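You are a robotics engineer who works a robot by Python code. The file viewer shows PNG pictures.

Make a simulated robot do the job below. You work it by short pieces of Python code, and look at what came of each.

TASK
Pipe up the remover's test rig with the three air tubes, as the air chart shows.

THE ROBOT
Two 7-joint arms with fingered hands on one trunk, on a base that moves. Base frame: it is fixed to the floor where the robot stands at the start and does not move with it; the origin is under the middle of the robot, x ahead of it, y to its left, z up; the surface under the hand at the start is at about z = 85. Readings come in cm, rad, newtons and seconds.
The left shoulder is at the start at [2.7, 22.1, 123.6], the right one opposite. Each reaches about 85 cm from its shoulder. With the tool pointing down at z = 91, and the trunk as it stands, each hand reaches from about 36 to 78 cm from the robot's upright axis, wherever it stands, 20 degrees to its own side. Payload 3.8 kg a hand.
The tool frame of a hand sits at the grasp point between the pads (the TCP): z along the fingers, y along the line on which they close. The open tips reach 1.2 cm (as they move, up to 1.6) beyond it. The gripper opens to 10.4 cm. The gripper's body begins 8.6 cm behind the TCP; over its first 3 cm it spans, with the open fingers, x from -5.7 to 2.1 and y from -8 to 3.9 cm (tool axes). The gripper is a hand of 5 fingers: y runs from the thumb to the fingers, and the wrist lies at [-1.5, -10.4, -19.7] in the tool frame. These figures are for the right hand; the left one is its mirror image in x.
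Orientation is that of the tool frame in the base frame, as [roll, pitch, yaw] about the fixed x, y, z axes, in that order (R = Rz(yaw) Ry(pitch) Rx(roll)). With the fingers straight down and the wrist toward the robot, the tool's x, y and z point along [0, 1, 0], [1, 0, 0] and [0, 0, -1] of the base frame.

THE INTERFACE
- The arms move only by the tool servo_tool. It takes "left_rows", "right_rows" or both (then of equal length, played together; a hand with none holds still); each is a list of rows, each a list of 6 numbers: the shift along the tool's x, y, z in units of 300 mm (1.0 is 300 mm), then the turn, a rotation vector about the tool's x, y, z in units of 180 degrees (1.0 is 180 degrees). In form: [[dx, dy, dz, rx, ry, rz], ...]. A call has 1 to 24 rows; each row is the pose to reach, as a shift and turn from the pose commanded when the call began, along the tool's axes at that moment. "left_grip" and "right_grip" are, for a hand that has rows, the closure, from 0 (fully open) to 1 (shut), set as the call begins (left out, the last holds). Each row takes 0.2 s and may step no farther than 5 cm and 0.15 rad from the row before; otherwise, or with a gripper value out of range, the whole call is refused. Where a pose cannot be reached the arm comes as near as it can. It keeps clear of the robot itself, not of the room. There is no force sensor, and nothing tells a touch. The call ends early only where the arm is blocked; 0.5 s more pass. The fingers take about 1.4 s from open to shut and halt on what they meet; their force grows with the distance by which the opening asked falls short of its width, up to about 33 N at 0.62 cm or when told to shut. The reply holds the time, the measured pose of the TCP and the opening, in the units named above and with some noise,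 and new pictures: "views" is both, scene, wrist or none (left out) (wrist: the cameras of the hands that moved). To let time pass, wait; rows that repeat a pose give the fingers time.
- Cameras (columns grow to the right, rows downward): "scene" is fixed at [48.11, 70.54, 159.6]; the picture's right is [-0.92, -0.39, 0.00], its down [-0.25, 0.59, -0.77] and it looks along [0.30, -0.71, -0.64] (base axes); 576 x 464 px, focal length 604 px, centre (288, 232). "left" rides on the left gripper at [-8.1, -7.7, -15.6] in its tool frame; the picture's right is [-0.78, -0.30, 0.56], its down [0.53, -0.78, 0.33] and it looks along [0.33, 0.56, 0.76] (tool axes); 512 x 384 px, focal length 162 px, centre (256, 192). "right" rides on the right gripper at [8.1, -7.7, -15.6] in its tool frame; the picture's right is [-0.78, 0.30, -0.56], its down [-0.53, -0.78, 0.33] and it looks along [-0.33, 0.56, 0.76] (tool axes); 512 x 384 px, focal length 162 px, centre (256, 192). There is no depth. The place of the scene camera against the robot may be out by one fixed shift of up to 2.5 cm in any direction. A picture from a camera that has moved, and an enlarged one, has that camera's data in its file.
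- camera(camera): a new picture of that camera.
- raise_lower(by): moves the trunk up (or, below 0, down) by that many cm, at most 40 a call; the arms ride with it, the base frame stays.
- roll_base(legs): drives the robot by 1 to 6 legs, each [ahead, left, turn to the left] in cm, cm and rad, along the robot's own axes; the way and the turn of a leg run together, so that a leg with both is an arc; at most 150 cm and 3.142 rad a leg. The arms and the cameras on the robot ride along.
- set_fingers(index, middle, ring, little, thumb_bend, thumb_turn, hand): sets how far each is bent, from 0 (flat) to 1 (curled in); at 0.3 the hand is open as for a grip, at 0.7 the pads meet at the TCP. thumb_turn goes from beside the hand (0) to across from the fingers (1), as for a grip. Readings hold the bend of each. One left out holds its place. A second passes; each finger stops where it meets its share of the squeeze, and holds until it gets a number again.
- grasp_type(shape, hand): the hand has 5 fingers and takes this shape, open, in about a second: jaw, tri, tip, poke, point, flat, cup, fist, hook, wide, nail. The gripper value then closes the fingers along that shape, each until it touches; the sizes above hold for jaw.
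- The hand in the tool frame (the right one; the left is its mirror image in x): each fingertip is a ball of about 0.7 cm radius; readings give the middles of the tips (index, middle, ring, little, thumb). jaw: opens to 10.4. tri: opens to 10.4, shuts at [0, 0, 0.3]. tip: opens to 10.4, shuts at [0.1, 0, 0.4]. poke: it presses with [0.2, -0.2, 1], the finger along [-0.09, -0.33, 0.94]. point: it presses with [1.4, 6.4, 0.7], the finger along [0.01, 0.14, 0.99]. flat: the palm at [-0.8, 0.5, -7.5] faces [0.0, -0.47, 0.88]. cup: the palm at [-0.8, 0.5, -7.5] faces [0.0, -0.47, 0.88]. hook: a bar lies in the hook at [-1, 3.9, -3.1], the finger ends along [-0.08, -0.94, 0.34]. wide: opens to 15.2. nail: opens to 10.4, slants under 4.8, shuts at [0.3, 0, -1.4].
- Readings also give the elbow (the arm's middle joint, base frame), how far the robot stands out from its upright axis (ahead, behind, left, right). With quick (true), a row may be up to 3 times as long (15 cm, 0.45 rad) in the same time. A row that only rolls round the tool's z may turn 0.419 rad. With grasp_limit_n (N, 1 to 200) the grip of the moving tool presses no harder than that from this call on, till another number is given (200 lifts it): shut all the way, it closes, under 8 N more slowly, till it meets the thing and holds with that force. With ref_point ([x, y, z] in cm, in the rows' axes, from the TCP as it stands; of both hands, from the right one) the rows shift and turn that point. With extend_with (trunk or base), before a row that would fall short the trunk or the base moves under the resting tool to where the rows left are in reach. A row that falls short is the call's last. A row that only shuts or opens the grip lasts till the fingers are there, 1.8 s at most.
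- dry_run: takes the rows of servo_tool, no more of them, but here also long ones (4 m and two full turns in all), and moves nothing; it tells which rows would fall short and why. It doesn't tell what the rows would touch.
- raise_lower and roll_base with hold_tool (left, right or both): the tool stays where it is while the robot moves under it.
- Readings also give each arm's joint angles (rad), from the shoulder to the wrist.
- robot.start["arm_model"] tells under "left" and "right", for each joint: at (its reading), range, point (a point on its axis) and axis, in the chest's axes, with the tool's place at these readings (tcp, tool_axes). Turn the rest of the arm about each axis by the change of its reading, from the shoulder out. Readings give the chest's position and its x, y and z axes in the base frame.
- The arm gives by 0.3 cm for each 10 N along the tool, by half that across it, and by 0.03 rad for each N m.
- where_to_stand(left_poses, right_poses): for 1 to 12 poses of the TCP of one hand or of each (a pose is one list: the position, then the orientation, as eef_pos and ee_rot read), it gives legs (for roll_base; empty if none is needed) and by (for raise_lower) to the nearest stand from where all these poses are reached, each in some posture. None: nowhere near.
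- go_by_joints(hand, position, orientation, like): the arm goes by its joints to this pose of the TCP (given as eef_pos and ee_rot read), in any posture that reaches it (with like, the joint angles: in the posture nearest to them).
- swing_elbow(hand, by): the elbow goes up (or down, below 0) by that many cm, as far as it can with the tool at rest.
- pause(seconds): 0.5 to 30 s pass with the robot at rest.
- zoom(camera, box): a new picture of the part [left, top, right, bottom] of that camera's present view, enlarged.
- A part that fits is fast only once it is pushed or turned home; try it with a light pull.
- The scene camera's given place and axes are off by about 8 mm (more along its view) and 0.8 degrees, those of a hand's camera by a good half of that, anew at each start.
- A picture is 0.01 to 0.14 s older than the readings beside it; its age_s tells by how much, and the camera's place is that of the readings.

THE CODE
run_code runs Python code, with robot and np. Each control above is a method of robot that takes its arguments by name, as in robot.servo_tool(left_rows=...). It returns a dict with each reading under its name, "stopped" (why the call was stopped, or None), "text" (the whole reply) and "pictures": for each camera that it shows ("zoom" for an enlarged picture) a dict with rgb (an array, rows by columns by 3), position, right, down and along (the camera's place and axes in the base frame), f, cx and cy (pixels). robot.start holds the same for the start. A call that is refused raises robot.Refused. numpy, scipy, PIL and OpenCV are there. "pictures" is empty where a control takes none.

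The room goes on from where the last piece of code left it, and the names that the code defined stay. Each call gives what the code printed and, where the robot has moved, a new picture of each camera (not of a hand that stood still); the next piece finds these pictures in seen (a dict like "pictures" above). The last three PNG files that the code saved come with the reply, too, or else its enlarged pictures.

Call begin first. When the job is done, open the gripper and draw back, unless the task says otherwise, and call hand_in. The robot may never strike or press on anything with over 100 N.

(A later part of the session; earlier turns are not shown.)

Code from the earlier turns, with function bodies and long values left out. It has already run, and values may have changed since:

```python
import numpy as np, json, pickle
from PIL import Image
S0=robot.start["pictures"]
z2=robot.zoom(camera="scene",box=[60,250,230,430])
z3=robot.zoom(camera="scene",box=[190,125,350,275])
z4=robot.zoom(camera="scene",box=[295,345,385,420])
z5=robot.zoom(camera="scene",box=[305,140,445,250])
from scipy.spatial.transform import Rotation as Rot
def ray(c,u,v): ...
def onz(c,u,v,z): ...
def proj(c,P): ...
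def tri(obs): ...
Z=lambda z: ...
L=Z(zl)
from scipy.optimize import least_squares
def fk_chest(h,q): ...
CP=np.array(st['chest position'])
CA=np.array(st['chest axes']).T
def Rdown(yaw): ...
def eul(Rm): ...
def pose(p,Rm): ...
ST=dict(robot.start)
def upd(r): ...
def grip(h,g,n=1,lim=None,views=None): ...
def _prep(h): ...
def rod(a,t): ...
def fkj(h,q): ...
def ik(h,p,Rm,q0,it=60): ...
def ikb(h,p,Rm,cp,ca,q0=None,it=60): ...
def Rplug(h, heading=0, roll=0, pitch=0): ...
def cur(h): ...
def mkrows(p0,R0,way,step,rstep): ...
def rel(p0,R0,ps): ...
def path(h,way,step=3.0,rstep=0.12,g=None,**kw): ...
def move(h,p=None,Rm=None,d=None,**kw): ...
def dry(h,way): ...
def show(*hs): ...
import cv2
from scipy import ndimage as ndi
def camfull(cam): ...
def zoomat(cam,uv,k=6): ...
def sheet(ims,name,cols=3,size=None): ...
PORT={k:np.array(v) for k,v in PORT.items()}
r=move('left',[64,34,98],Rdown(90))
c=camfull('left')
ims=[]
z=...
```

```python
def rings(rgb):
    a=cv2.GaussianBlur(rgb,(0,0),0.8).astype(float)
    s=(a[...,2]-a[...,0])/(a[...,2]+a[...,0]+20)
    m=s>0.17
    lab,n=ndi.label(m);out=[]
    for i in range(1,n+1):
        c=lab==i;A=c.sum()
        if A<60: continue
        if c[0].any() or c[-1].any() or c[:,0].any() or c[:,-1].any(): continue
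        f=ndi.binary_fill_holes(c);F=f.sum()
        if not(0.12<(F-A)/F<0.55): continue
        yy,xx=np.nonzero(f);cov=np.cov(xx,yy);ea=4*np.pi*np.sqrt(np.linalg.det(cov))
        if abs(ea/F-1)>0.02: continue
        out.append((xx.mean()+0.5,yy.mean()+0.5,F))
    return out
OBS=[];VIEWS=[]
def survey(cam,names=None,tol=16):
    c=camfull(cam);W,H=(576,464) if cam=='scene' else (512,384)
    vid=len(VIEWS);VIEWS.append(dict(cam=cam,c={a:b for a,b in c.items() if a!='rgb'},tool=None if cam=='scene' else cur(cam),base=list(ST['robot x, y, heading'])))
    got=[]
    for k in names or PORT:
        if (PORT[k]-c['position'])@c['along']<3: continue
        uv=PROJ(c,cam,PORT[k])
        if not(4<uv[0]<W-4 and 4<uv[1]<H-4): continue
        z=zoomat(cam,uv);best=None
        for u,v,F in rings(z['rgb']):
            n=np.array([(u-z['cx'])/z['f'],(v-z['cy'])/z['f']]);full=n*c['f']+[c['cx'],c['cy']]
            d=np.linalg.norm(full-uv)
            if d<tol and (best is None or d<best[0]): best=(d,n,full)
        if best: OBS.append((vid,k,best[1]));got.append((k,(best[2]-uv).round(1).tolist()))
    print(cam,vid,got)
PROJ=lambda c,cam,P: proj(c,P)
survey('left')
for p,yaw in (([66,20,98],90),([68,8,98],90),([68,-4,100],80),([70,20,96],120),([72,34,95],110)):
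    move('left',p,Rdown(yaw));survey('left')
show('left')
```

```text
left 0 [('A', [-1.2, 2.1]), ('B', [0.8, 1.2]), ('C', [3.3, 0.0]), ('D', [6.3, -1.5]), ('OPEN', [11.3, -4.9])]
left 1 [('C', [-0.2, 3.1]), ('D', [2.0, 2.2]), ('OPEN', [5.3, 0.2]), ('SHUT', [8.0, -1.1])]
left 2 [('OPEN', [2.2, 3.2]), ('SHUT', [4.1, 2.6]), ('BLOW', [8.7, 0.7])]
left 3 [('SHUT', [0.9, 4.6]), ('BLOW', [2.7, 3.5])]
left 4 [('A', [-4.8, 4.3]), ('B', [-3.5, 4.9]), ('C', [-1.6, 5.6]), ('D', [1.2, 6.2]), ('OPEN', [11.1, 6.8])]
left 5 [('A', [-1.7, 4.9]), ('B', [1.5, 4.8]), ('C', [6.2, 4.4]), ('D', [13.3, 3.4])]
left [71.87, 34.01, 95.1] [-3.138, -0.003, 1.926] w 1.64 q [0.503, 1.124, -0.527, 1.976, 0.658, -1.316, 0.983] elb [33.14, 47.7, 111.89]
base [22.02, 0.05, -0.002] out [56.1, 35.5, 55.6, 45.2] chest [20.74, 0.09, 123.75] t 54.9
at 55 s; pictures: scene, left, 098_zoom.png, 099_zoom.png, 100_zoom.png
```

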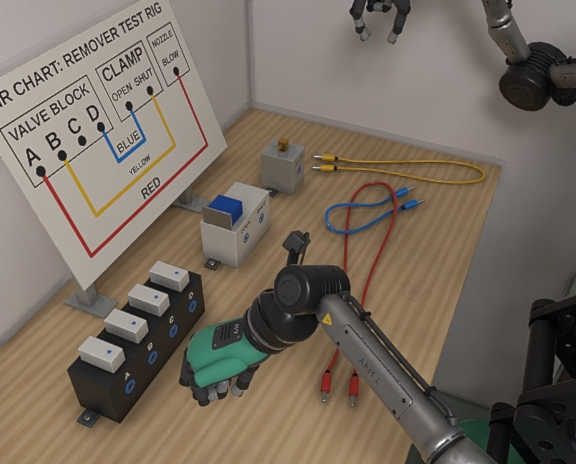

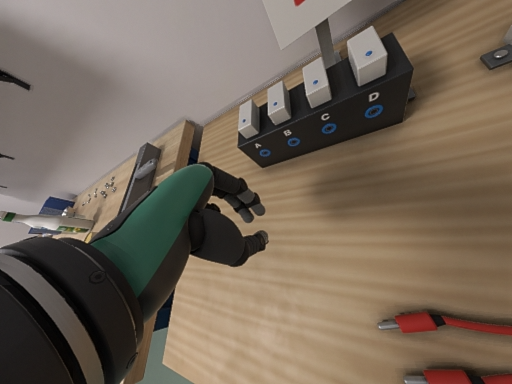

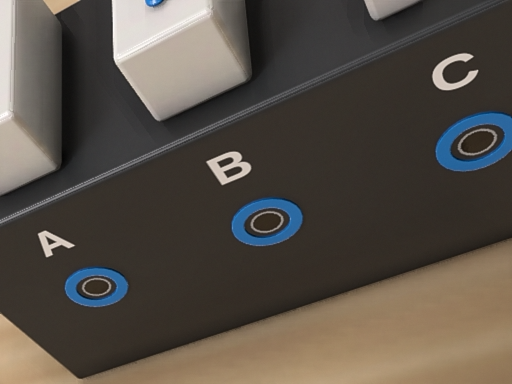

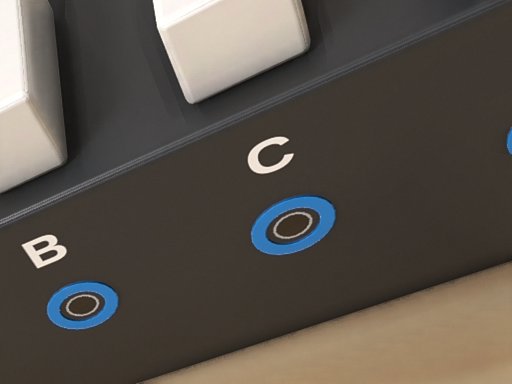

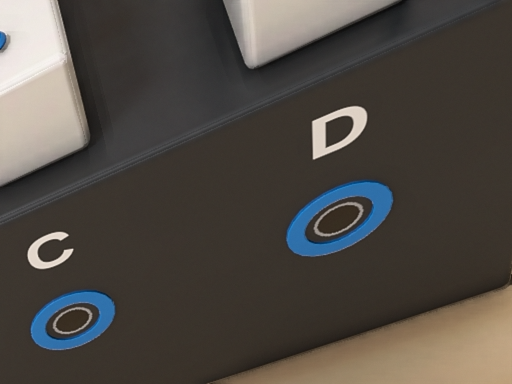

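```python
def rot(ax,deg): return Rot.from_euler(ax,deg,degrees=True).as_matrix()
for p,Rm in (([70,36,96],Rplug('left',-30,0,0)),([68,34,96],Rplug('left',0,0,0)),([74,34,97],Rplug('left',0,0,30)),([74,26,98],Rplug('left',-10,25,30)),([72,20,98],rot('y',-30)@Rdown(90)),([72,28,98],rot('y',-20)@Rdown(50))):
    try:
        move('left',p,Rm);survey('left')
    except RuntimeError as e: print(str(e)[:300]);break
show('left')
```

```text
left 6 [('A', [-5.4, 6.9]), ('B', [-2.2, 10.1]), ('C', [4.3, 15.0])]
left 7 [('A', [-12.3, 7.8])]
left 8 [('A', [-7.2, 3.8]), ('B', [-6.9, 7.6]), ('C', [-5.9, 13.5])]
left 9 [('A', [-6.5, 2.8]), ('B', [-6.1, 5.5]), ('C', [-5.6, 8.4]), ('D', [-5.0, 11.7]), ('OPEN', [-3.6, 14.1])]
left 10 [('A', [12.7, -6.2]), ('B', [-2.8, 3.5]), ('D', [1.7, 1.9]), ('OPEN', [7.2, -0.9]), ('SHUT', [11.2, -2.8])]
left 11 [('B', [0.7, 0.4]), ('D', [3.5, -4.4]), ('OPEN', [4.0, -6.3]), ('SHUT', [4.7, -7.5]), ('BLOW', [4.9, -8.7])]
left [72.09, 28.0, 98.07] [2.869, -0.223, 0.9] w 1.64 q [1.408, 1.464, -1.623, 2.028, 1.267, -0.407, -0.087] elb [30.22, 50.92, 122.48]
base [22.02, 0.05, -0.002] out [56.1, 35.5, 57.4, 45.3] chest [20.59, 0.07, 123.84] t 65.9
at 66 s; pictures: scene, left, 139_zoom.png, 140_zoom.png, 141_zoom.png
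```

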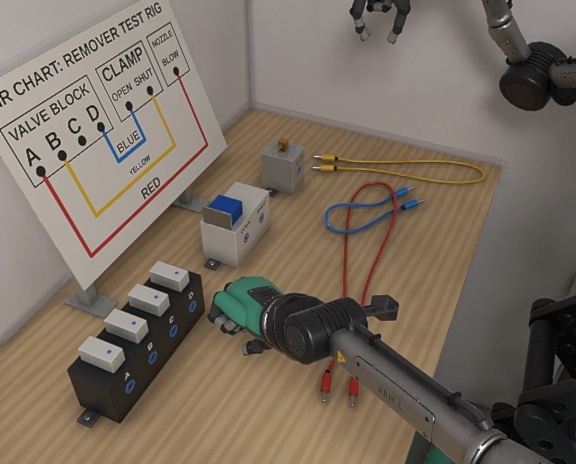

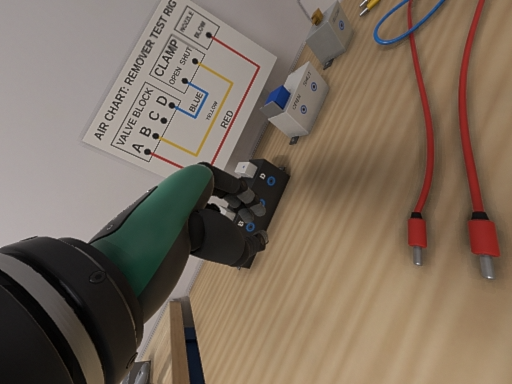

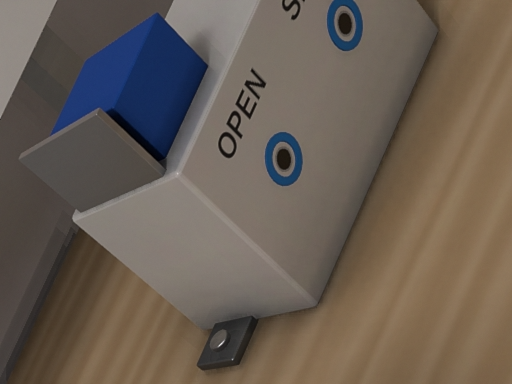

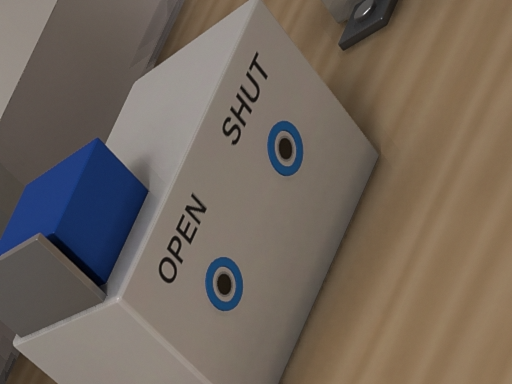

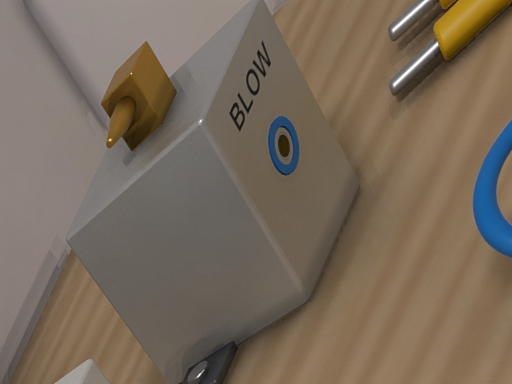

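```python
OBS=[o for o in OBS if not(o[0]==10 and o[1]=='A')]
move('left',[62,42,106],Rdown(90))
survey('scene',tol=25)
for p,Rm in (([68,-24,100],Rdown(90)),([68,-10,98],Rdown(90)),([70,2,99],Rdown(95)),([72,-2,97],Rdown(60)),([72,-20,97],Rdown(40)),([70,-22,98],Rplug('right',0,0,10)),([74,-14,99],Rplug('right',10,25,30)),([72,-12,99],rot('y',-30)@Rdown(90)),([72,-14,99],rot('y',-20)@Rdown(125))):
    try:
        move('right',p,Rm);survey('right',tol=16)
    except RuntimeError as e: print(str(e)[:300]);break
show()
```

```text
scene 12 [('B', [-9.9, 2.2]), ('C', [-7.1, 0.2]), ('D', [-4.6, -1.6]), ('OPEN', [9.3, -20.8]), ('SHUT', [-6.2, -0.2]), ('BLOW', [6.4, -16.9])]
STOPPED stopped in row 4 (right hand): the arm was blocked; the commanded pose is now the measured one
path off 12.84290465587906 0.0010987860979182857 time: 68.8
path fell short: time: 68.8
left_eef_pos: [61.91, 41.83, 106.0]
left_ee_rot: [-3.138, 0.006, 1.567]
left_grip_width: 1.64
left_shape: tri
left_bend: [0.64, 0.64, 0.95, 0.96, 0.64, 1.0]
left_fingertips: [[-0.88, 1.44, 0.47], [0.82, 1.61, 0.48], [2.51, -0.63, -5.43], [3.6, -0.8, -6.14], [0.01, -1.59, 
left [61.91, 41.83, 106.0] [-3.138, 0.006, 1.567] w 1.64 q [1.62, 1.848, -1.499, 2.166, 1.391, -1.012, 0.375] elb [19.25, 50.79, 123.91]
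right [70.87, -26.43, 112.28] [3.142, 0.001, 1.571] w 3.01 q [0.777, 0.754, -0.23, 2.058, 0.784, -1.838, 0.506] elb [40.88, -41.86, 109.07]
base [22.02, 0.04, -0.002] out [54.9, 35.5, 57.1, 49.5] chest [20.68, 0.09, 123.87] t 68.8
at 69 s; pictures: scene, right, left, 149_zoom.png, 150_zoom.png, 151_zoom.png
```

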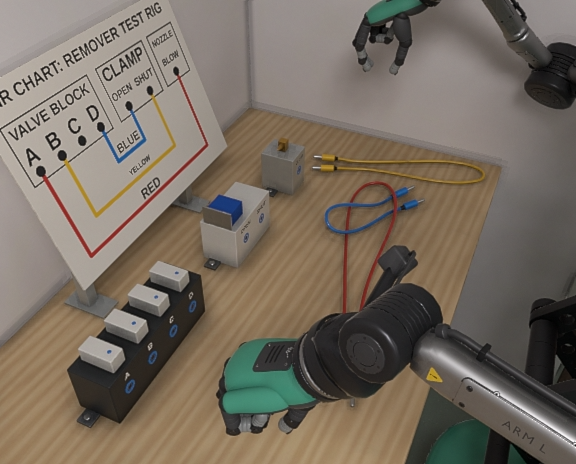

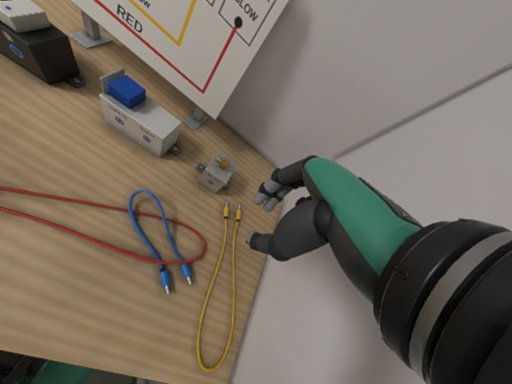

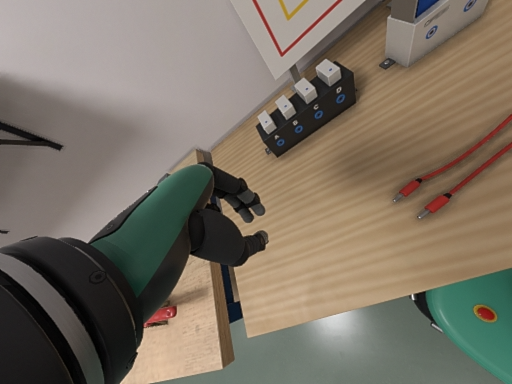

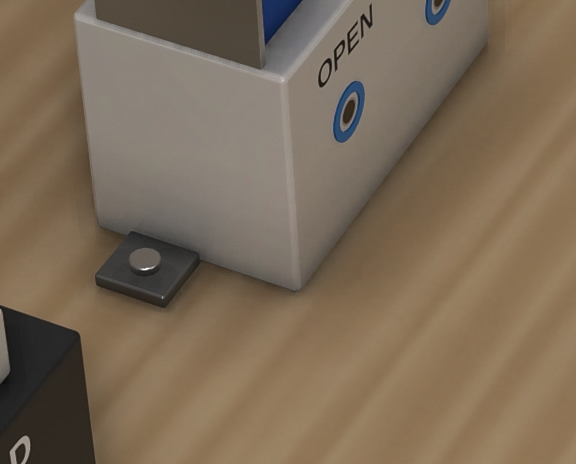

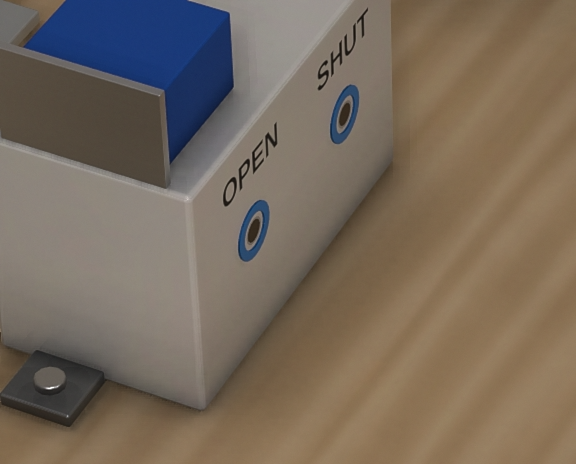

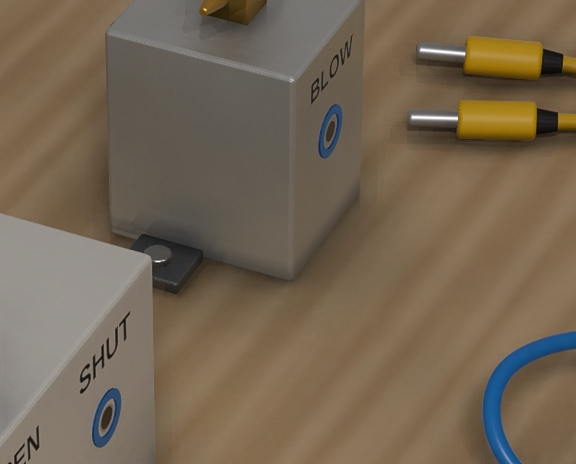

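```python
OBS=[o for o in OBS if o[0]!=12]
CAL={k:np.zeros(6) for k in('left','right','scene')}
def cor(c,cam,x=None,dv=None):
    x=CAL[cam] if x is None else x
    M=np.array([c['right'],c['down'],c['along']],float).T
    U,_,Vt=np.linalg.svd(M);M=U@Vt
    p=np.array(c['position'])+M@x[:3];M2=M@Rot.from_rotvec(x[3:6]).as_matrix()
    if dv is not None:
        p=p+dv[:3];M2=Rot.from_rotvec(dv[3:]).as_matrix()@M2
    o=dict(c);o.update(position=p,right=M2[:,0],down=M2[:,1],along=M2[:,2]);return o
PROJ=lambda c,cam,P: proj(cor(c,cam),P)
def BA(sp=0.08,sr=0.0025,verbose=True):
    names=list(PORT);cams=['left','right','scene'];nv=len(VIEWS)
    def unpack(x):
        return {k:x[3*i:3*i+3] for i,k in enumerate(names)},{k:x[21+6*i:27+6*i] for i,k in enumerate(cams)},x[39:].reshape(nv,6)
    def res(x,parts=False):
        P,C,DV=unpack(x);cs=[cor(v['c'],v['cam'],C[v['cam']],DV[i]) for i,v in enumerate(VIEWS)];r=[]
        for vid,k,n in OBS:
            c=cs[vid];q=P[k]-c['position'];z=q@c['along']
            r.append((np.array([q@c['right'],q@c['down']])/z-n)/(0.0002 if VIEWS[vid]['cam']=='scene' else 0.0008))
        if parts: return np.array(r),DV
        pr=[C[k]/np.array([.5,.5,.5,.01,.01,.01] if k!='scene' else [2,2,2,.015,.015,.015]) for k in cams]
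        w=np.array([[sp]*3+[sr]*3 if v['cam']!='scene' else [1e-3]*3+[1e-5]*3 for v in VIEWS])
        return np.r_[np.ravel(r),np.ravel(pr),np.ravel(DV/w)]
    x0=np.r_[np.ravel([PORT[k] for k in names]),np.ravel([CAL[k] for k in cams]),np.zeros(6*nv)]
    s=least_squares(res,x0,loss='soft_l1',f_scale=2,x_scale='jac')
    P,C,DV=unpack(s.x);sd=np.sqrt(np.diag(np.linalg.inv(s.jac.T@s.jac)))
    for k in names: PORT[k]=P[k].copy()
    for k in cams: CAL[k]=C[k].copy()
    r,DV=res(s.x,True)
    if verbose:
        for i,k in enumerate(names): print(k,PORT[k],sd[3*i:3*i+3])
        for i,k in enumerate(cams): print(k,CAL[k],sd[21+6*i:27+6*i])
        print('rms',np.sqrt((r**2).mean()),'max',np.abs(r).max(),'dv rms',np.sqrt((DV**2).mean(0)))
    return r,DV
r_,DV=BA();print(DV)
```

```text
A [85.828 35.542 89.554] [0.128 0.076 0.172]
B [85.661 30.166 89.536] [0.116 0.067 0.16 ]
C [85.488 24.778 89.527] [0.11  0.071 0.156]
D [85.314 19.391 89.518] [0.104 0.081 0.151]
OPEN [84.73   1.501 89.486] [0.117 0.117 0.156]
SHUT [84.532 -4.498 89.478] [0.13  0.129 0.166]
BLOW [ 83.994 -21.533  89.423] [0.182 0.19  0.206]
left [-0.036 -0.127  0.445  0.002  0.007  0.003] [0.115 0.072 0.114 0.002 0.003 0.003]
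right [ 0. -0.  0. -0.  0. -0.] [0.5  0.5  0.5  0.01 0.01 0.01]
scene [ 0. -0.  0.  0.  0.  0.] [2.    2.    2.    0.015 0.015 0.015]
rms 0.12331450447620532 max 0.38838736176530564 dv rms [0.025 0.02  0.025 0.001 0.001 0.001]
[[-0.007 -0.028 -0.004 -0.001  0.    -0.001]
 [ 0.012 -0.023 -0.021 -0.     0.    -0.001]
 [-0.013  0.035  0.023 -0.    -0.     0.001]
 [ 0.032 -0.022 -0.005 -0.001 -0.001 -0.   ]
 [-0.048 -0.006  0.006 -0.     0.001  0.001]
 [-0.006  0.012  0.011  0.001 -0.    -0.   ]
 [ 0.023 -0.    -0.066 -0.001  0.    -0.   ]
 [ 0.027  0.022  0.022  0.001 -0.001 -0.   ]
 [ 0.005  0.017  0.047  0.001 -0.001 -0.   ]
 [-0.054 -0.029 -0.013 -0.001  0.002  0.   ]
 [ 0.01  -0.001 -0.001 -0.    -0.    -0.   ]
 [ 0.014  0.023 -0.001  0.001 -0.     0.   ]
 [ 0.     0.     0.     0.     0.     0.   ]]
at 69 s; pictures: none, as the robot has not moved
```

```python
CAL['scene'][:]=0
# rough scene offset from earlier hand-picked points
pts=[('A',Z(z2),250,352),('B',Z(z2),308,277),('C',Z(z2),361,208),('D',Z(z2),411,145),('OPEN',Z(z3),214,348),('SHUT',Z(z3),261,288),('BLOW',Z(z3),377,139)]
f=lambda x: np.r_[np.ravel([proj(cor(c,'scene',x),PORT[k])-[u,v] for k,c,u,v in pts]),x/[2,2,2,.015,.015,.015]]
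CAL['scene']=least_squares(f,np.zeros(6)).x;print(CAL['scene'])
survey('scene',tol=6);survey('right',tol=12)
r_,DV=BA()
sc=cor(S0['scene'],'scene');l0=cor(S0['left'],'left')
print('corners');
print(tri([(cor(Z(z2),'scene'),443,157),(cor(L,'left'),200,295)]),tri([(cor(Z(z3),'scene'),286,315),(cor(L,'left'),333,198)]),tri([(cor(Z(z3),'scene'),357,215),(cor(L,'left'),403,140)]))
print('y2 tip',tri([(cor(Z(z5),'scene'),30,122),(cor(L,'left'),484,80)]))
print('wall line',onz(sc,252,108,85),onz(sc,500,165,85),'edge',onz(sc,405,463,85),onz(sc,478,250,85))
print('chart corner',tri([(sc,227,147),(l0,310,47)]),tri([(sc,86,290),(l0,220,129)]))
```

```text
[-0.251  2.436 -0.88  -0.009  0.007  0.003]
scene 13 [('A', [-0.2, 0.0]), ('B', [-0.1, 0.0]), ('C', [-0.1, 0.1]), ('D', [-0.1, 0.1]), ('OPEN', [0.1, 0.2]), ('SHUT', [0.2, 0.2]), ('BLOW', [0.4, 0.1])]
right 14 [('D', [6.0, -3.3]), ('OPEN', [4.3, -3.4]), ('SHUT', [4.0, -3.4]), ('BLOW', [3.2, -3.3])]
A [85.834 35.56  89.549] [0.117 0.071 0.158]
B [85.665 30.178 89.54 ] [0.109 0.065 0.152]
C [85.494 24.79  89.535] [0.103 0.068 0.15 ]
D [85.327 19.403 89.525] [0.1   0.077 0.147]
OPEN [84.76   1.508 89.49 ] [0.111 0.11  0.152]
SHUT [84.571 -4.497 89.48 ] [0.122 0.122 0.16 ]
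BLOW [ 84.049 -21.546  89.431] [0.168 0.178 0.198]
left [-0.041 -0.135  0.445  0.001  0.007  0.002] [0.112 0.069 0.111 0.002 0.002 0.002]
right [-0.408  0.446 -0.166 -0.008 -0.007 -0.002] [0.274 0.337 0.231 0.007 0.006 0.004]
scene [ 0.056  2.235 -1.013 -0.011  0.003  0.001] [0.894 0.817 0.527 0.007 0.008 0.01 ]
rms 0.11194263631888632 max 0.3799113042578933 dv rms [0.024 0.02  0.024 0.001 0.001 0.001]
corners
(array([85.633, 15.834, 85.122]), [0.27, 0.27]) (array([84.651, -7.915, 84.869]), [0.07, 0.07]) (array([ 84.189, -18.261,  85.636]), [0.11, 0.11])
y2 tip (array([ 83.779, -28.551,  85.566]), [0.02, 0.02])
wall line [107.371 -48.279  85.   ] [ 46.911 -46.284  85.   ] edge [48.724 29.298 85.   ] [ 46.78  -16.391  85.   ]
chart corner (array([ 95.48 , -13.125,  96.928]), [0.03, 0.03]) (array([97.18 , 27.784, 96.56 ]), [0.15, 0.15])
at 69 s; pictures: 164_zoom.png, 165_zoom.png, 166_zoom.png
```

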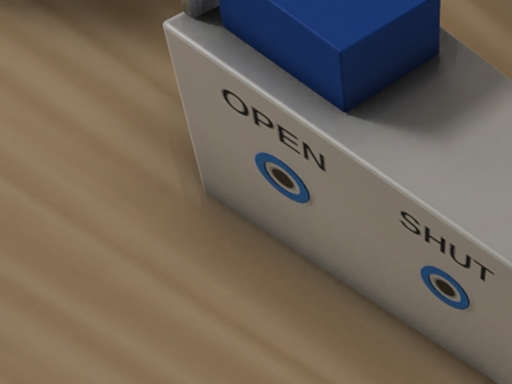

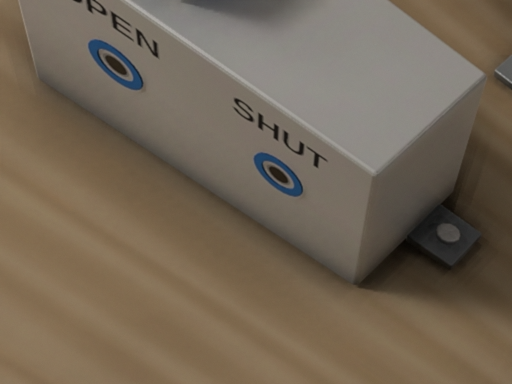

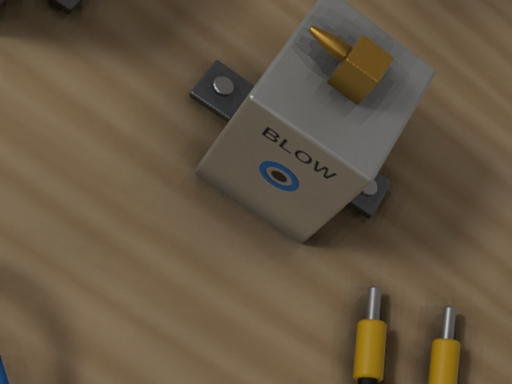

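```python
r=upd(robot.roll_base(legs=[[0,15,0]]));show()
for p,Rm in (([68,-14,101],Rdown(90)),([68,-4,98],Rdown(90)),([70,10,99],Rdown(95)),([72,6,97],Rdown(60)),([72,-12,97],Rdown(40)),([70,-20,98],Rplug('right',0,0,10)),([74,-8,99],Rplug('right',10,25,30)),([72,-8,99],rot('y',-30)@Rdown(90)),([72,-10,99],rot('y',-20)@Rdown(120))):
    try:
        move('right',p,Rm);survey('right',tol=12);print(ST['right_elbow'],ST['stands out'])
    except RuntimeError as e: print(str(e)[:300]);break
show()
r_,DV=BA()
```

```text
left [61.8, 57.39, 105.75] [-3.138, 0.012, 1.568] w 1.64 q [1.62, 1.848, -1.499, 2.164, 1.395, -1.011, 0.374] elb [19.6, 66.17, 123.81]
right [70.95, -10.9, 112.6] [3.141, 0.006, 1.57] w 3.01 q [0.778, 0.752, -0.232, 2.058, 0.784, -1.84, 0.506] elb [41.23, -26.95, 109.17]
base [22.06, 14.83, 0.001] out [54.9, 35.5, 57.6, 48.9] chest [20.59, 15.51, 123.88] t 70.2
right 15 [('D', [0.5, 0.1]), ('OPEN', [0.5, 0.1]), ('SHUT', [0.5, 0.1])]
[31.27, -28.84, 105.25] [51.9, 35.5, 57.1, 51.9]
right 16 [('B', [1.5, 1.4]), ('C', [1.3, 1.3]), ('D', [1.2, 1.3]), ('OPEN', [1.1, 1.1]), ('SHUT', [1.0, 1.0])]
[35.35, -24.21, 102.38] [52.1, 35.5, 57.1, 46.8]
right 17 [('A', [0.4, -0.1]), ('B', [0.5, -0.0]), ('C', [0.6, 0.1]), ('D', [0.6, 0.2])]
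[42.71, -14.86, 101.84] [54.0, 35.5, 57.1, 36.6]
right 18 [('C', [0.1, -0.2]), ('D', [0.3, -0.2]), ('OPEN', [0.6, -0.2]), ('SHUT', [0.7, -0.2])]
[42.82, -11.79, 101.17] [55.2, 35.5, 57.1, 33.6]
right 19 [('OPEN', [1.3, 0.9]), ('SHUT', [1.3, 0.6]), ('BLOW', [1.6, 0.1])]
[39.07, -20.32, 101.77] [54.7, 35.5, 57.1, 42.7]
right 20 [('SHUT', [-0.2, -0.0]), ('BLOW', [0.2, -0.1])]
[38.38, -9.92, 97.71] [49.7, 35.5, 57.1, 40.7]
right 21 [('C', [0.3, -0.2]), ('D', [0.2, 0.1]), ('OPEN', [0.2, 0.3]), ('SHUT', [0.2, 0.3]), ('BLOW', [0.6, -0.1])]
[37.38, -7.22, 97.38] [54.5, 35.5, 57.1, 33.6]
right 22 [('C', [0.9, 1.2]), ('D', [0.8, 1.1]), ('OPEN', [0.8, 0.9]), ('SHUT', [0.8, 0.8])]
[26.83, -27.9, 103.37] [53.8, 35.5, 57.1, 50.8]
right 23 [('A', [0.6, -0.0]), ('B', [0.6, 0.0]), ('C', [0.7, 0.1]), ('D', [0.6, 0.2]), ('OPEN', [0.7, 0.3]), ('SHUT', [0.7, 0.3])]
[29.87, -34.46, 113.75] [55.0, 35.5, 57.1, 56.9]
left [61.9, 56.78, 105.9] [-3.139, 0.008, 1.569] w 1.64 q [1.618, 1.848, -1.501, 2.166, 1.391, -1.011, 0.375] elb [19.23, 65.89, 123.81]
right [72.25, -9.87, 99.12] [2.837, 0.168, 2.069] w 3.01 q [0.302, 1.223, -0.394, 2.124, 0.876, -0.724, 0.213] elb [29.87, -34.46, 113.75]
base [22.06, 14.79, 0.001] out [55.0, 35.5, 57.1, 56.9] chest [20.73, 14.88, 123.94] t 86.1
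A [85.88  35.557 89.512] [0.079 0.06  0.118]
B [85.705 30.159 89.513] [0.071 0.051 0.111]
C [85.53  24.757 89.513] [0.064 0.048 0.106]
D [85.353 19.359 89.515] [0.058 0.048 0.102]
OPEN [84.753  1.46  89.529] [0.056 0.051 0.1  ]
SHUT [84.553 -4.54  89.535] [0.06  0.051 0.103]
BLOW [ 83.994 -21.543  89.548] [0.083 0.067 0.126]
left [-0.041 -0.129  0.417  0.002  0.008  0.002] [0.084 0.06  0.089 0.002 0.002 0.002]
right [-0.404  0.285 -0.061 -0.01  -0.01  -0.003] [0.084 0.058 0.094 0.002 0.002 0.002]
scene [ 0.096  2.155 -1.28  -0.011  0.003  0.001] [0.886 0.787 0.416 0.007 0.008 0.009]
rms 0.12549259985366856 max 0.3910174486644255 dv rms [0.032 0.028 0.027 0.001 0.001 0.001]
at 86 s; pictures: scene, right, left, 227_zoom.png, 228_zoom.png, 229_zoom.png
```

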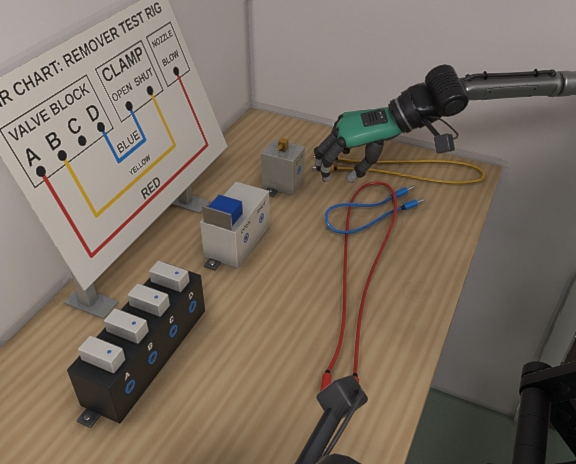

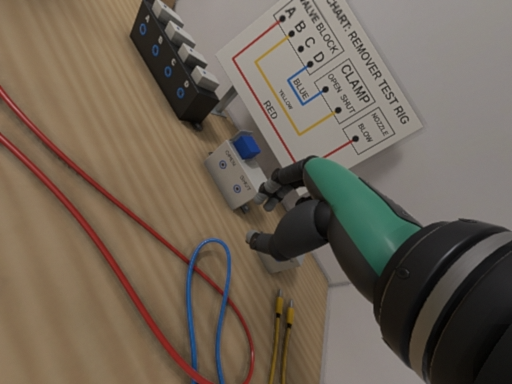

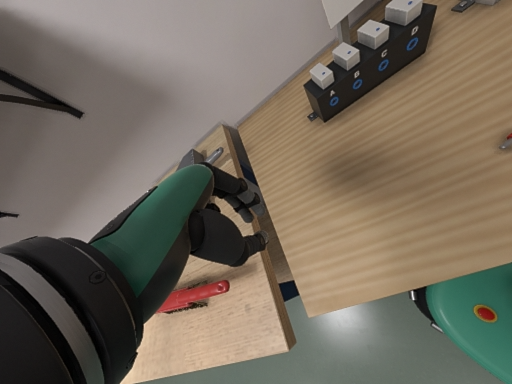

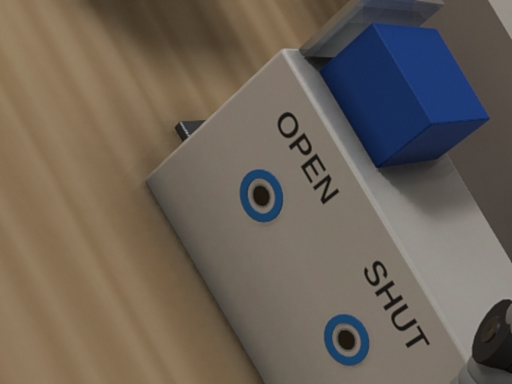

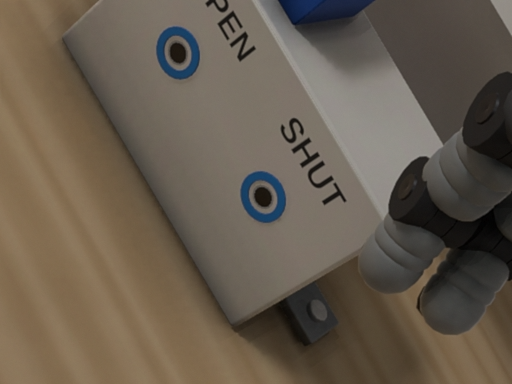

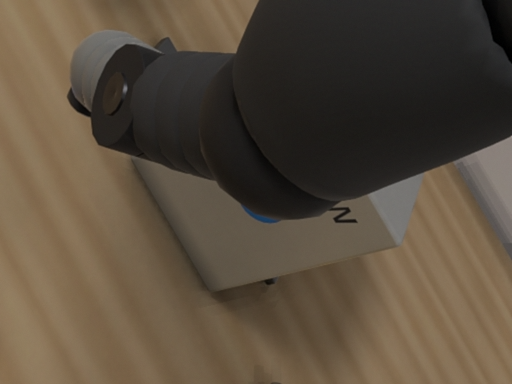

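```python
def shot(cam,P,k=6):
    c=cor(camfull(cam),cam);z=zoomat(cam,proj(c,P),k);z=cor(z,cam);z['cam']=cam
    return z
def save(z,name): Image.fromarray(z['rgb']).save(name)
for n,(z,u,v) in dict(r1tip=(z4,188,350),r1b=(z4,209,178),r2tip=(z4,362,378),r2b=(z4,379,200),
   y1tip=(z5,36,76),y1b=(z5,123,81),y2tip=(z5,30,122),y2b=(z5,119,122),
   b1tip=(z5,452,198),b1f=(z5,421,210),b1b=(z5,373,230),b2tip=(z5,493,251),b2f=(z5,461,263),b2b=(z5,410,281),bight=(z5,86,320)).items():
    print(n,onz(cor(Z(z),'scene'),u,v,85.65))
move('right',[68,-18,100],Rdown(90))
move('right',[66,-32,95],Rdown(90));show('right')
Pb=np.array([61.5,-24.5,85.65])
v1=shot('right',Pb,3);v2=shot('scene',Pb,6)
sheet([v1['rgb'],v2['rgb']],'s.png')
```

```text
r1tip [61.451 25.08  85.65 ]
r1b [62.623 20.43  85.65 ]
r2tip [57.571 24.25  85.65 ]
r2b [58.71  19.471 85.65 ]
y1tip [ 84.973 -32.738  85.65 ]
y1b [ 80.531 -34.081  85.65 ]
y2tip [ 83.715 -28.555  85.65 ]
y2b [ 79.444 -30.35   85.65 ]
b1tip [ 61.857 -30.452  85.65 ]
b1f [ 63.037 -28.858  85.65 ]
b1b [ 64.804 -26.315  85.65 ]
b2tip [ 58.975 -26.912  85.65 ]
b2f [ 60.185 -25.364  85.65 ]
b2b [ 62.106 -23.019  85.65 ]
bight [ 75.404 -14.196  85.65 ]
right [66.07, -32.05, 95.13] [3.14, 0.002, 1.572] w 3.01 q [0.131, 1.854, -0.538, 1.874, 1.477, -0.431, 0.37] elb [26.78, -35.45, 130.64]
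base [22.06, 14.79, 0.001] out [50.0, 35.5, 57.1, 56.9] chest [20.72, 14.88, 123.94] t 89.3
at 89 s; pictures: scene, right, s.png
```

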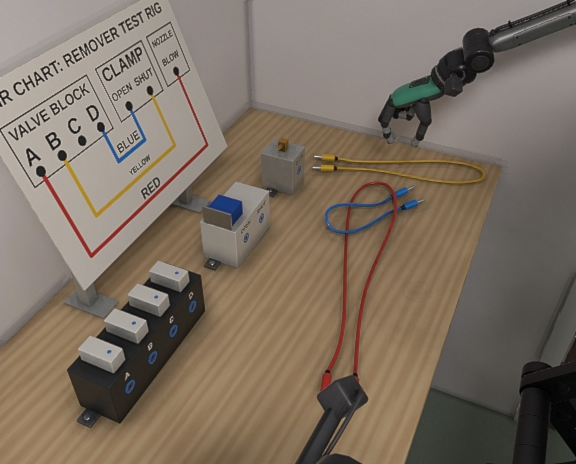

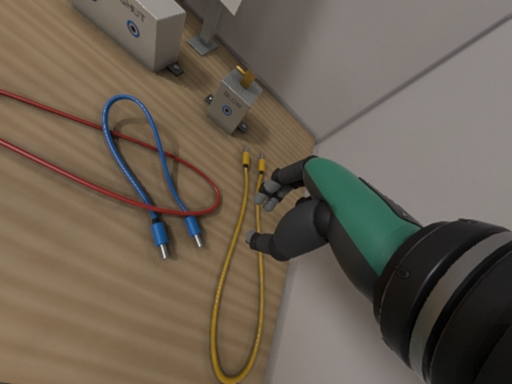

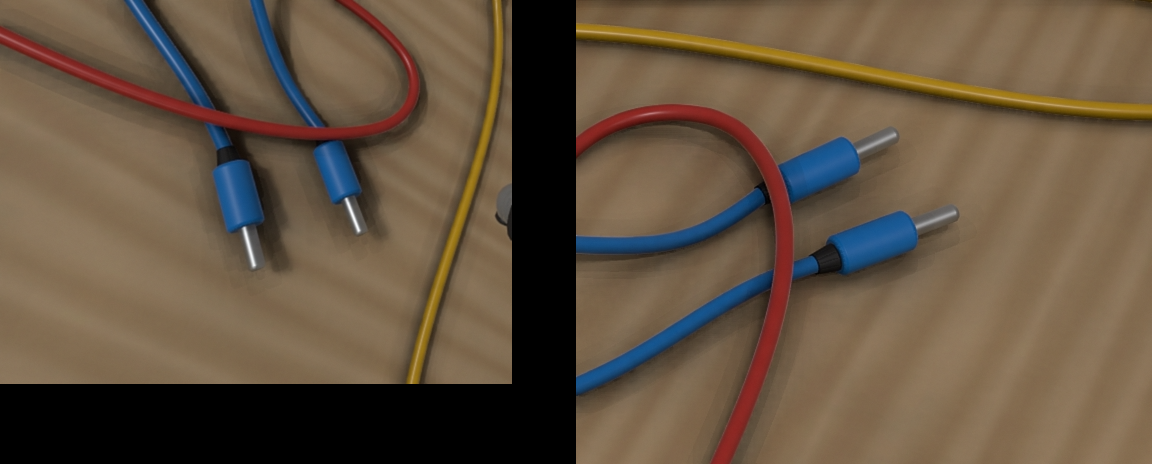

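```python
DIM=dict(Rs=0.7,Ls=3.0,Rp=0.3,Lp=1.9)
def projn(c,P):
    q=np.asarray(P)-c['position'];z=q@c['along']
    return np.stack([c['cx']+c['f']*(q@c['right'])/z,c['cy']+c['f']*(q@c['down'])/z],-1)
def cscore(rgb,col):
    a=cv2.GaussianBlur(rgb,(0,0),0.9).astype(np.float32);r,g,b=a[...,0],a[...,1],a[...,2]
    if col=='blue': return np.clip(((b-r)/(b+r+15)+0.05)/0.45,0,1)
    if col=='red': return np.clip(((r-g)/(r+g+15)-0.15)/0.3,0,1)
    return np.clip(((g-b)/(g+b+15)-0.2)/0.3,0,1)
def silpts(c,F,d,D):
    # returns 3D silhouette points, their outward 3D offsets and labels
    w=c['position']-F;wp=w-(w@d)*d;dist=np.linalg.norm(wp);e1=wp/dist;e2=np.cross(d,e1)
    P=[];N=[];lab=[]
    def side(R,ss,l):
        ca=R/dist;sa=np.sqrt(1-ca*ca)
        for sg in(1,-1):
            n=e1*ca+sg*e2*sa
            for s in ss: P.append(F+d*s+n*R);N.append(n);lab.append(l)
    def arc(R,s,sgn,angs,l,r=0.1):
        ww=c['position']-(F+d*s);ww/=np.linalg.norm(ww);facing=(ww@d)*sgn>0
        for t in np.radians(angs):
            rad=(-1 if facing else 1)*e1*np.cos(t)+e2*np.sin(t);tang=np.cross(d,rad)
            n=np.cross(tang,ww);n/=np.linalg.norm(n)
            if n@(rad+sgn*d)<0:n=-n
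            P.append(F+d*(s-sgn*r)+rad*(R-r)+n*r);N.append(n);lab.append(l)
    side(D['Rs'],np.linspace(-D['Ls']+0.25,-0.25,12),0)
    arc(D['Rs'],0,1,[-62,-52,-42,42,52,62],1)
    arc(D['Rs'],-D['Ls'],-1,[-65,-55,55,65],1)
    side(D['Rp'],np.linspace(0.45,D['Lp']-0.3,8),2)
    arc(D['Rp'],D['Lp'],1,[-45,-15,15,45],3,r=0.17)
    return np.array(P),np.array(N),np.array(lab)
def dirv(a,b): return np.array([np.cos(a)*np.cos(b),np.sin(a)*np.cos(b),np.sin(b)])
def fitplug(views,F,d,col,freedim=False,table=None,ws=(0.35,0.25,0.15,0.1,0.07),prior=None,name='fit.png'):
    d=np.array(d,float)/np.linalg.norm(d);x=np.r_[F,np.arctan2(d[1],d[0]),np.arcsin(d[2]),[DIM[k] for k in('Rs','Ls','Rp','Lp')]];xi=x.copy()
    DD=lambda x:dict(zip(('Rs','Ls','Rp','Lp'),x[5:]))
    feats=[(cscore(v['rgb'],col),cv2.GaussianBlur(v['rgb'],(0,0),1.0).astype(np.float32)) for v in views]
    for w in ws:
        M=[]
        for v,(cs,im) in zip(views,feats):
            P,N,lab=silpts(v,x[:3],dirv(x[3],x[4]),DD(x));uv=projn(v,P);sc=v['f']/((x[:3]-v['position'])@v['along'])
            n2=projn(v,P+0.05*N)-uv
            ax=projn(v,P+0.05*dirv(x[3],x[4]))-uv;ax/=np.linalg.norm(ax,axis=1)[:,None]
            sd=(lab==0)|(lab==2);n2[sd]-=ax[sd]*(n2[sd]*ax[sd]).sum(1)[:,None]
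            n2/=np.linalg.norm(n2,axis=1)[:,None]
            ts=np.arange(-w*sc,w*sc+.01,0.25);T=np.zeros_like(uv);W=np.zeros(len(uv))
            for i in range(len(uv)):
                def smp(I,o):
                    q=uv[i]+np.outer(ts+o,n2[i])-0.5
                    return cv2.remap(I,q[:,0].astype(np.float32)[None],q[:,1].astype(np.float32)[None],cv2.INTER_LINEAR,borderMode=cv2.BORDER_REPLICATE)[0]
                if lab[i]<2:
                    g=smp(cs,-1.2)-smp(cs,1.2);ok=0.25
                else:
                    a,b=smp(im,-1.2),smp(im,1.2)
                    ch=lambda a:a/(a.sum(1)[:,None]+30)
                    g=np.linalg.norm(ch(a)-ch(b),axis=1)*8+0.4*np.abs(np.log((a.sum(1)+30)/(b.sum(1)+30)));ok=0.12
                j=np.argmax(g*np.exp(-0.5*(ts/(w*sc*1.3))**2));
                if g[j]>ok and 0<j<len(ts)-1: T[i]=uv[i]+n2[i]*ts[j];W[i]=1
            M.append((T,n2,W/sc))
        def res(y):
            r=[]
            for v,(T,n2,W) in zip(views,M):
                P,N,lab=silpts(v,y[:3],dirv(y[3],y[4]),DD(y));r.append(((projn(v,P)-T)*n2).sum(1)*W/0.02)
            r.append((y[5:]-xi[5:])/(0.5 if freedim else 1e-3)*(1 if freedim else 1e-0));r.append((y[:5]-xi[:5])/[2,2,2,1,1])
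            return np.concatenate(r)
        def full(y): return y if freedim else np.r_[y,xi[5:]]
        def res2(y):
            y=full(y);r=res(y)
            r=np.sign(r)*np.sqrt(np.log1p((r/max(1,w/0.07))**2))*max(1,w/0.07)
            if table is not None: r=np.r_[r,(y[2]-table)/0.01,y[4]/0.005]
            if prior is not None: r=np.r_[r,prior(y[:3],dirv(y[3],y[4]))]
            return r
        x=full(least_squares(res2,x if freedim else x[:5],max_nfev=15).x)
    ims=[]
    for v,(T,n2,W) in zip(views,M):
        P,N,lab=silpts(v,x[:3],dirv(x[3],x[4]),DD(x));uv=projn(v,P);cc=uv.mean(0);hw=int(max(np.ptp(uv,axis=0))*0.75)+5;k=480/(2*hw)
        A=np.array([[k,0,240-k*(cc[0]-.5)-.5],[0,k,240-k*(cc[1]-.5)-.5]]);im=cv2.warpAffine(v['rgb'],A,(480,480),flags=cv2.INTER_CUBIC)
        for p,wt in zip(uv,W): cv2.circle(im,tuple(np.round(((p-cc)*k+239.5)*8).astype(int).tolist()),12,(0,255,0) if wt>0 else (255,0,255),-1,cv2.LINE_AA,3)
        ims.append(im)
    if name: sheet(ims,name)
    if freedim: print('dims',DD(x))
    return x[:3],dirv(x[3],x[4])
hd=lambda d:(round(float(np.degrees(np.arctan2(d[1],d[0]))),1),round(float(np.degrees(np.arcsin(d[2]))),1))
v1=shot('right',[60.5,-25,85.65],6)
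F,d=fitplug([v1,v2],[60.2,-25.36,85.65],[-0.62,-0.78,0],'blue',freedim=True);print(F,hd(d))
```

```text
dims {'Rs': np.float64(0.6936898587994272), 'Ls': np.float64(2.694973299922191), 'Rp': np.float64(0.22620680402618484), 'Lp': np.float64(2.1793156590362943)}
[ 60.373 -25.062  85.811] (-126.3, 0.5)
at 89 s; pictures: fit.png
```

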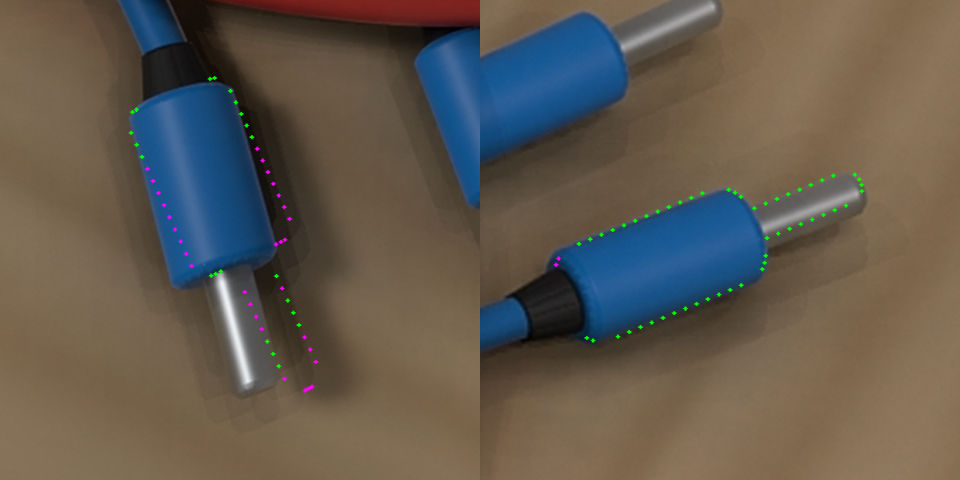

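```python
def fitplug(views,F,d,col,freedim=False,table=None,ws=(0.45,0.35,0.25,0.18,0.12,0.08,0.07),prior=None,name='fit.png'):
    d=np.array(d,float)/np.linalg.norm(d);x=np.r_[F,np.arctan2(d[1],d[0]),np.arcsin(d[2]),[DIM[k] for k in('Rs','Ls','Rp','Lp')]];xi=x.copy()
    DD=lambda x:dict(zip(('Rs','Ls','Rp','Lp'),x[5:]))
    feats=[(cscore(v['rgb'],col),cv2.GaussianBlur(v['rgb'],(0,0),1.0).astype(np.float32)) for v in views]
    for w in ws:
        M=[];fd=freedim and w<0.3
        for v,(cs,im) in zip(views,feats):
            P,N,lab=silpts(v,x[:3],dirv(x[3],x[4]),DD(x));uv=projn(v,P);sc=v['f']/((x[:3]-v['position'])@v['along'])
            n2=projn(v,P+0.05*N)-uv
            tg=np.cross(N,P-v['position']);tg/=np.linalg.norm(tg,axis=1)[:,None]
            ax=projn(v,P+0.05*tg)-uv;ax/=np.linalg.norm(ax,axis=1)[:,None]
            n2-=ax*(n2*ax).sum(1)[:,None]
            scs=np.linalg.norm(n2,axis=1)/0.05;n2/=np.linalg.norm(n2,axis=1)[:,None]
            T=np.zeros_like(uv);W=np.zeros(len(uv))
            for i in range(len(uv)):
                sc=scs[i];ww=w if lab[i]!=2 else min(w,0.2);ts=np.arange(-ww*sc-1,ww*sc+1.01,0.25)
                def smp(I,o):
                    q=uv[i]+np.outer(ts+o,n2[i])-0.5
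                    return cv2.remap(I,q[:,0].astype(np.float32)[None],q[:,1].astype(np.float32)[None],cv2.INTER_LINEAR,borderMode=cv2.BORDER_REPLICATE)[0]
                if lab[i]<2:
                    g=smp(cs,-1.2)-smp(cs,1.2);ok=0.2
                else:
                    a,b=smp(im,-1.2),smp(im,1.2)
                    ch=lambda a:a/(a.sum(1)[:,None]+30)
                    g=np.linalg.norm(ch(a)-ch(b),axis=1)*8+0.2*np.abs(np.log((a.sum(1)+30)/(b.sum(1)+30)));ok=0.12
                j=np.argmax(g*np.exp(-0.5*(ts/(ww*sc*1.5+1))**2));
                if g[j]>ok and 0<j<len(ts)-1: T[i]=uv[i]+n2[i]*ts[j];W[i]=(1 if lab[i]<2 or w<0.2 else 0.2)/sc
            M.append((T,n2,W))
        full=lambda y: y if fd else np.r_[y,x[5:]]
        def dat(y):
            y=full(y);r=[]
            for v,(T,n2,W) in zip(views,M):
                P,N,lab=silpts(v,y[:3],dirv(y[3],y[4]),DD(y));r.append(((projn(v,P)-T)*n2).sum(1)*W/0.02)
            return np.concatenate(r)
        def pri(y):
            y=full(y);r=np.r_[(y[5:]-xi[5:])/0.3,(y[:5]-xi[:5])/[.7,.7,.7,.3,.3]]
            if table is not None: r=np.r_[r,(y[2]-table)/0.005,y[4]/0.003]
            if prior is not None: r=np.r_[r,prior(y[:3],dirv(y[3],y[4]))]
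            return r
        y=x.copy() if fd else x[:5].copy();r0=dat(y);p0=pri(y);I=np.eye(len(y))*1e-4
        J=np.array([(dat(y+e)-r0)/1e-4 for e in I]).T;Jp=np.array([(pri(y+e)-p0)/1e-4 for e in I]).T
        dy=np.zeros(len(y));wt=np.ones(len(r0))
        for k in range(12):
            H=(J.T*wt)@J+Jp.T@Jp;dy=-np.linalg.solve(H,(J.T*wt)@r0+Jp.T@p0);wt=1/(1+((r0+J@dy)/max(1,w/0.1))**2)
        x=full(y+dy)
    ims=[]
    for v,(T,n2,W) in zip(views,M):
        P,N,lab=silpts(v,x[:3],dirv(x[3],x[4]),DD(x));uv=projn(v,P);cc=uv.mean(0);hw=int(max(np.ptp(uv,axis=0))*0.75)+5;k=480/(2*hw)
        A=np.array([[k,0,239.5-k*(cc[0]-.5)],[0,k,239.5-k*(cc[1]-.5)]]);im=cv2.warpAffine(v['rgb'],A,(480,480),flags=cv2.INTER_CUBIC)
        for p,wt_ in zip(uv,W): cv2.circle(im,tuple(np.round(((p-cc)*k+239.5)*8).astype(int).tolist()),10,(0,255,0) if wt_>0 else (255,0,255),-1,cv2.LINE_AA,3)
        ims.append(im)
    if name: sheet(ims,name)
    if freedim: print('dims',{k:round(float(v),3) for k,v in DD(x).items()})
    return x[:3],dirv(x[3],x[4])
move('right',[66,-22,93],Rdown(90));v3=shot('right',[60.5,-25,85.65],4)
move('right',[74,-24,94],Rdown(110));v4=shot('right',[60.5,-25,85.65],5)
for i,v in enumerate((v1,v2,v3,v4)):
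    F,d=fitplug([v],[60.1,-25.36,85.7],[-0.62,-0.78,0],'blue',table=85.7,name=None);print(F,hd(d))
F,d=fitplug([v1,v3,v4],F,d,'blue',freedim=True);print(F,hd(d));show('right')
```

```text
[ 60.126 -24.91   85.7  ] (-133.8, 0.0)
[ 60.235 -25.324  85.7  ] (-127.8, 0.0)
[ 60.371 -24.97   85.7  ] (-131.0, 0.0)
[ 60.142 -25.143  85.7  ] (-134.2, 0.0)
dims {'Rs': 0.716, 'Ls': 2.576, 'Rp': 0.261, 'Lp': 1.952}
[ 60.321 -24.964  85.816] (-134.6, 9.7)
right [74.06, -23.96, 93.87] [-3.133, 0.0, 1.924] w 3.01 q [0.471, 1.154, -0.414, 1.63, 1.288, -0.995, -0.157] elb [32.19, -33.58, 113.41]
base [22.06, 14.79, 0.001] out [58.3, 35.5, 57.1, 55.3] chest [20.59, 15.06, 123.97] t 91.7
at 92 s; pictures: scene, right, fit.png
```

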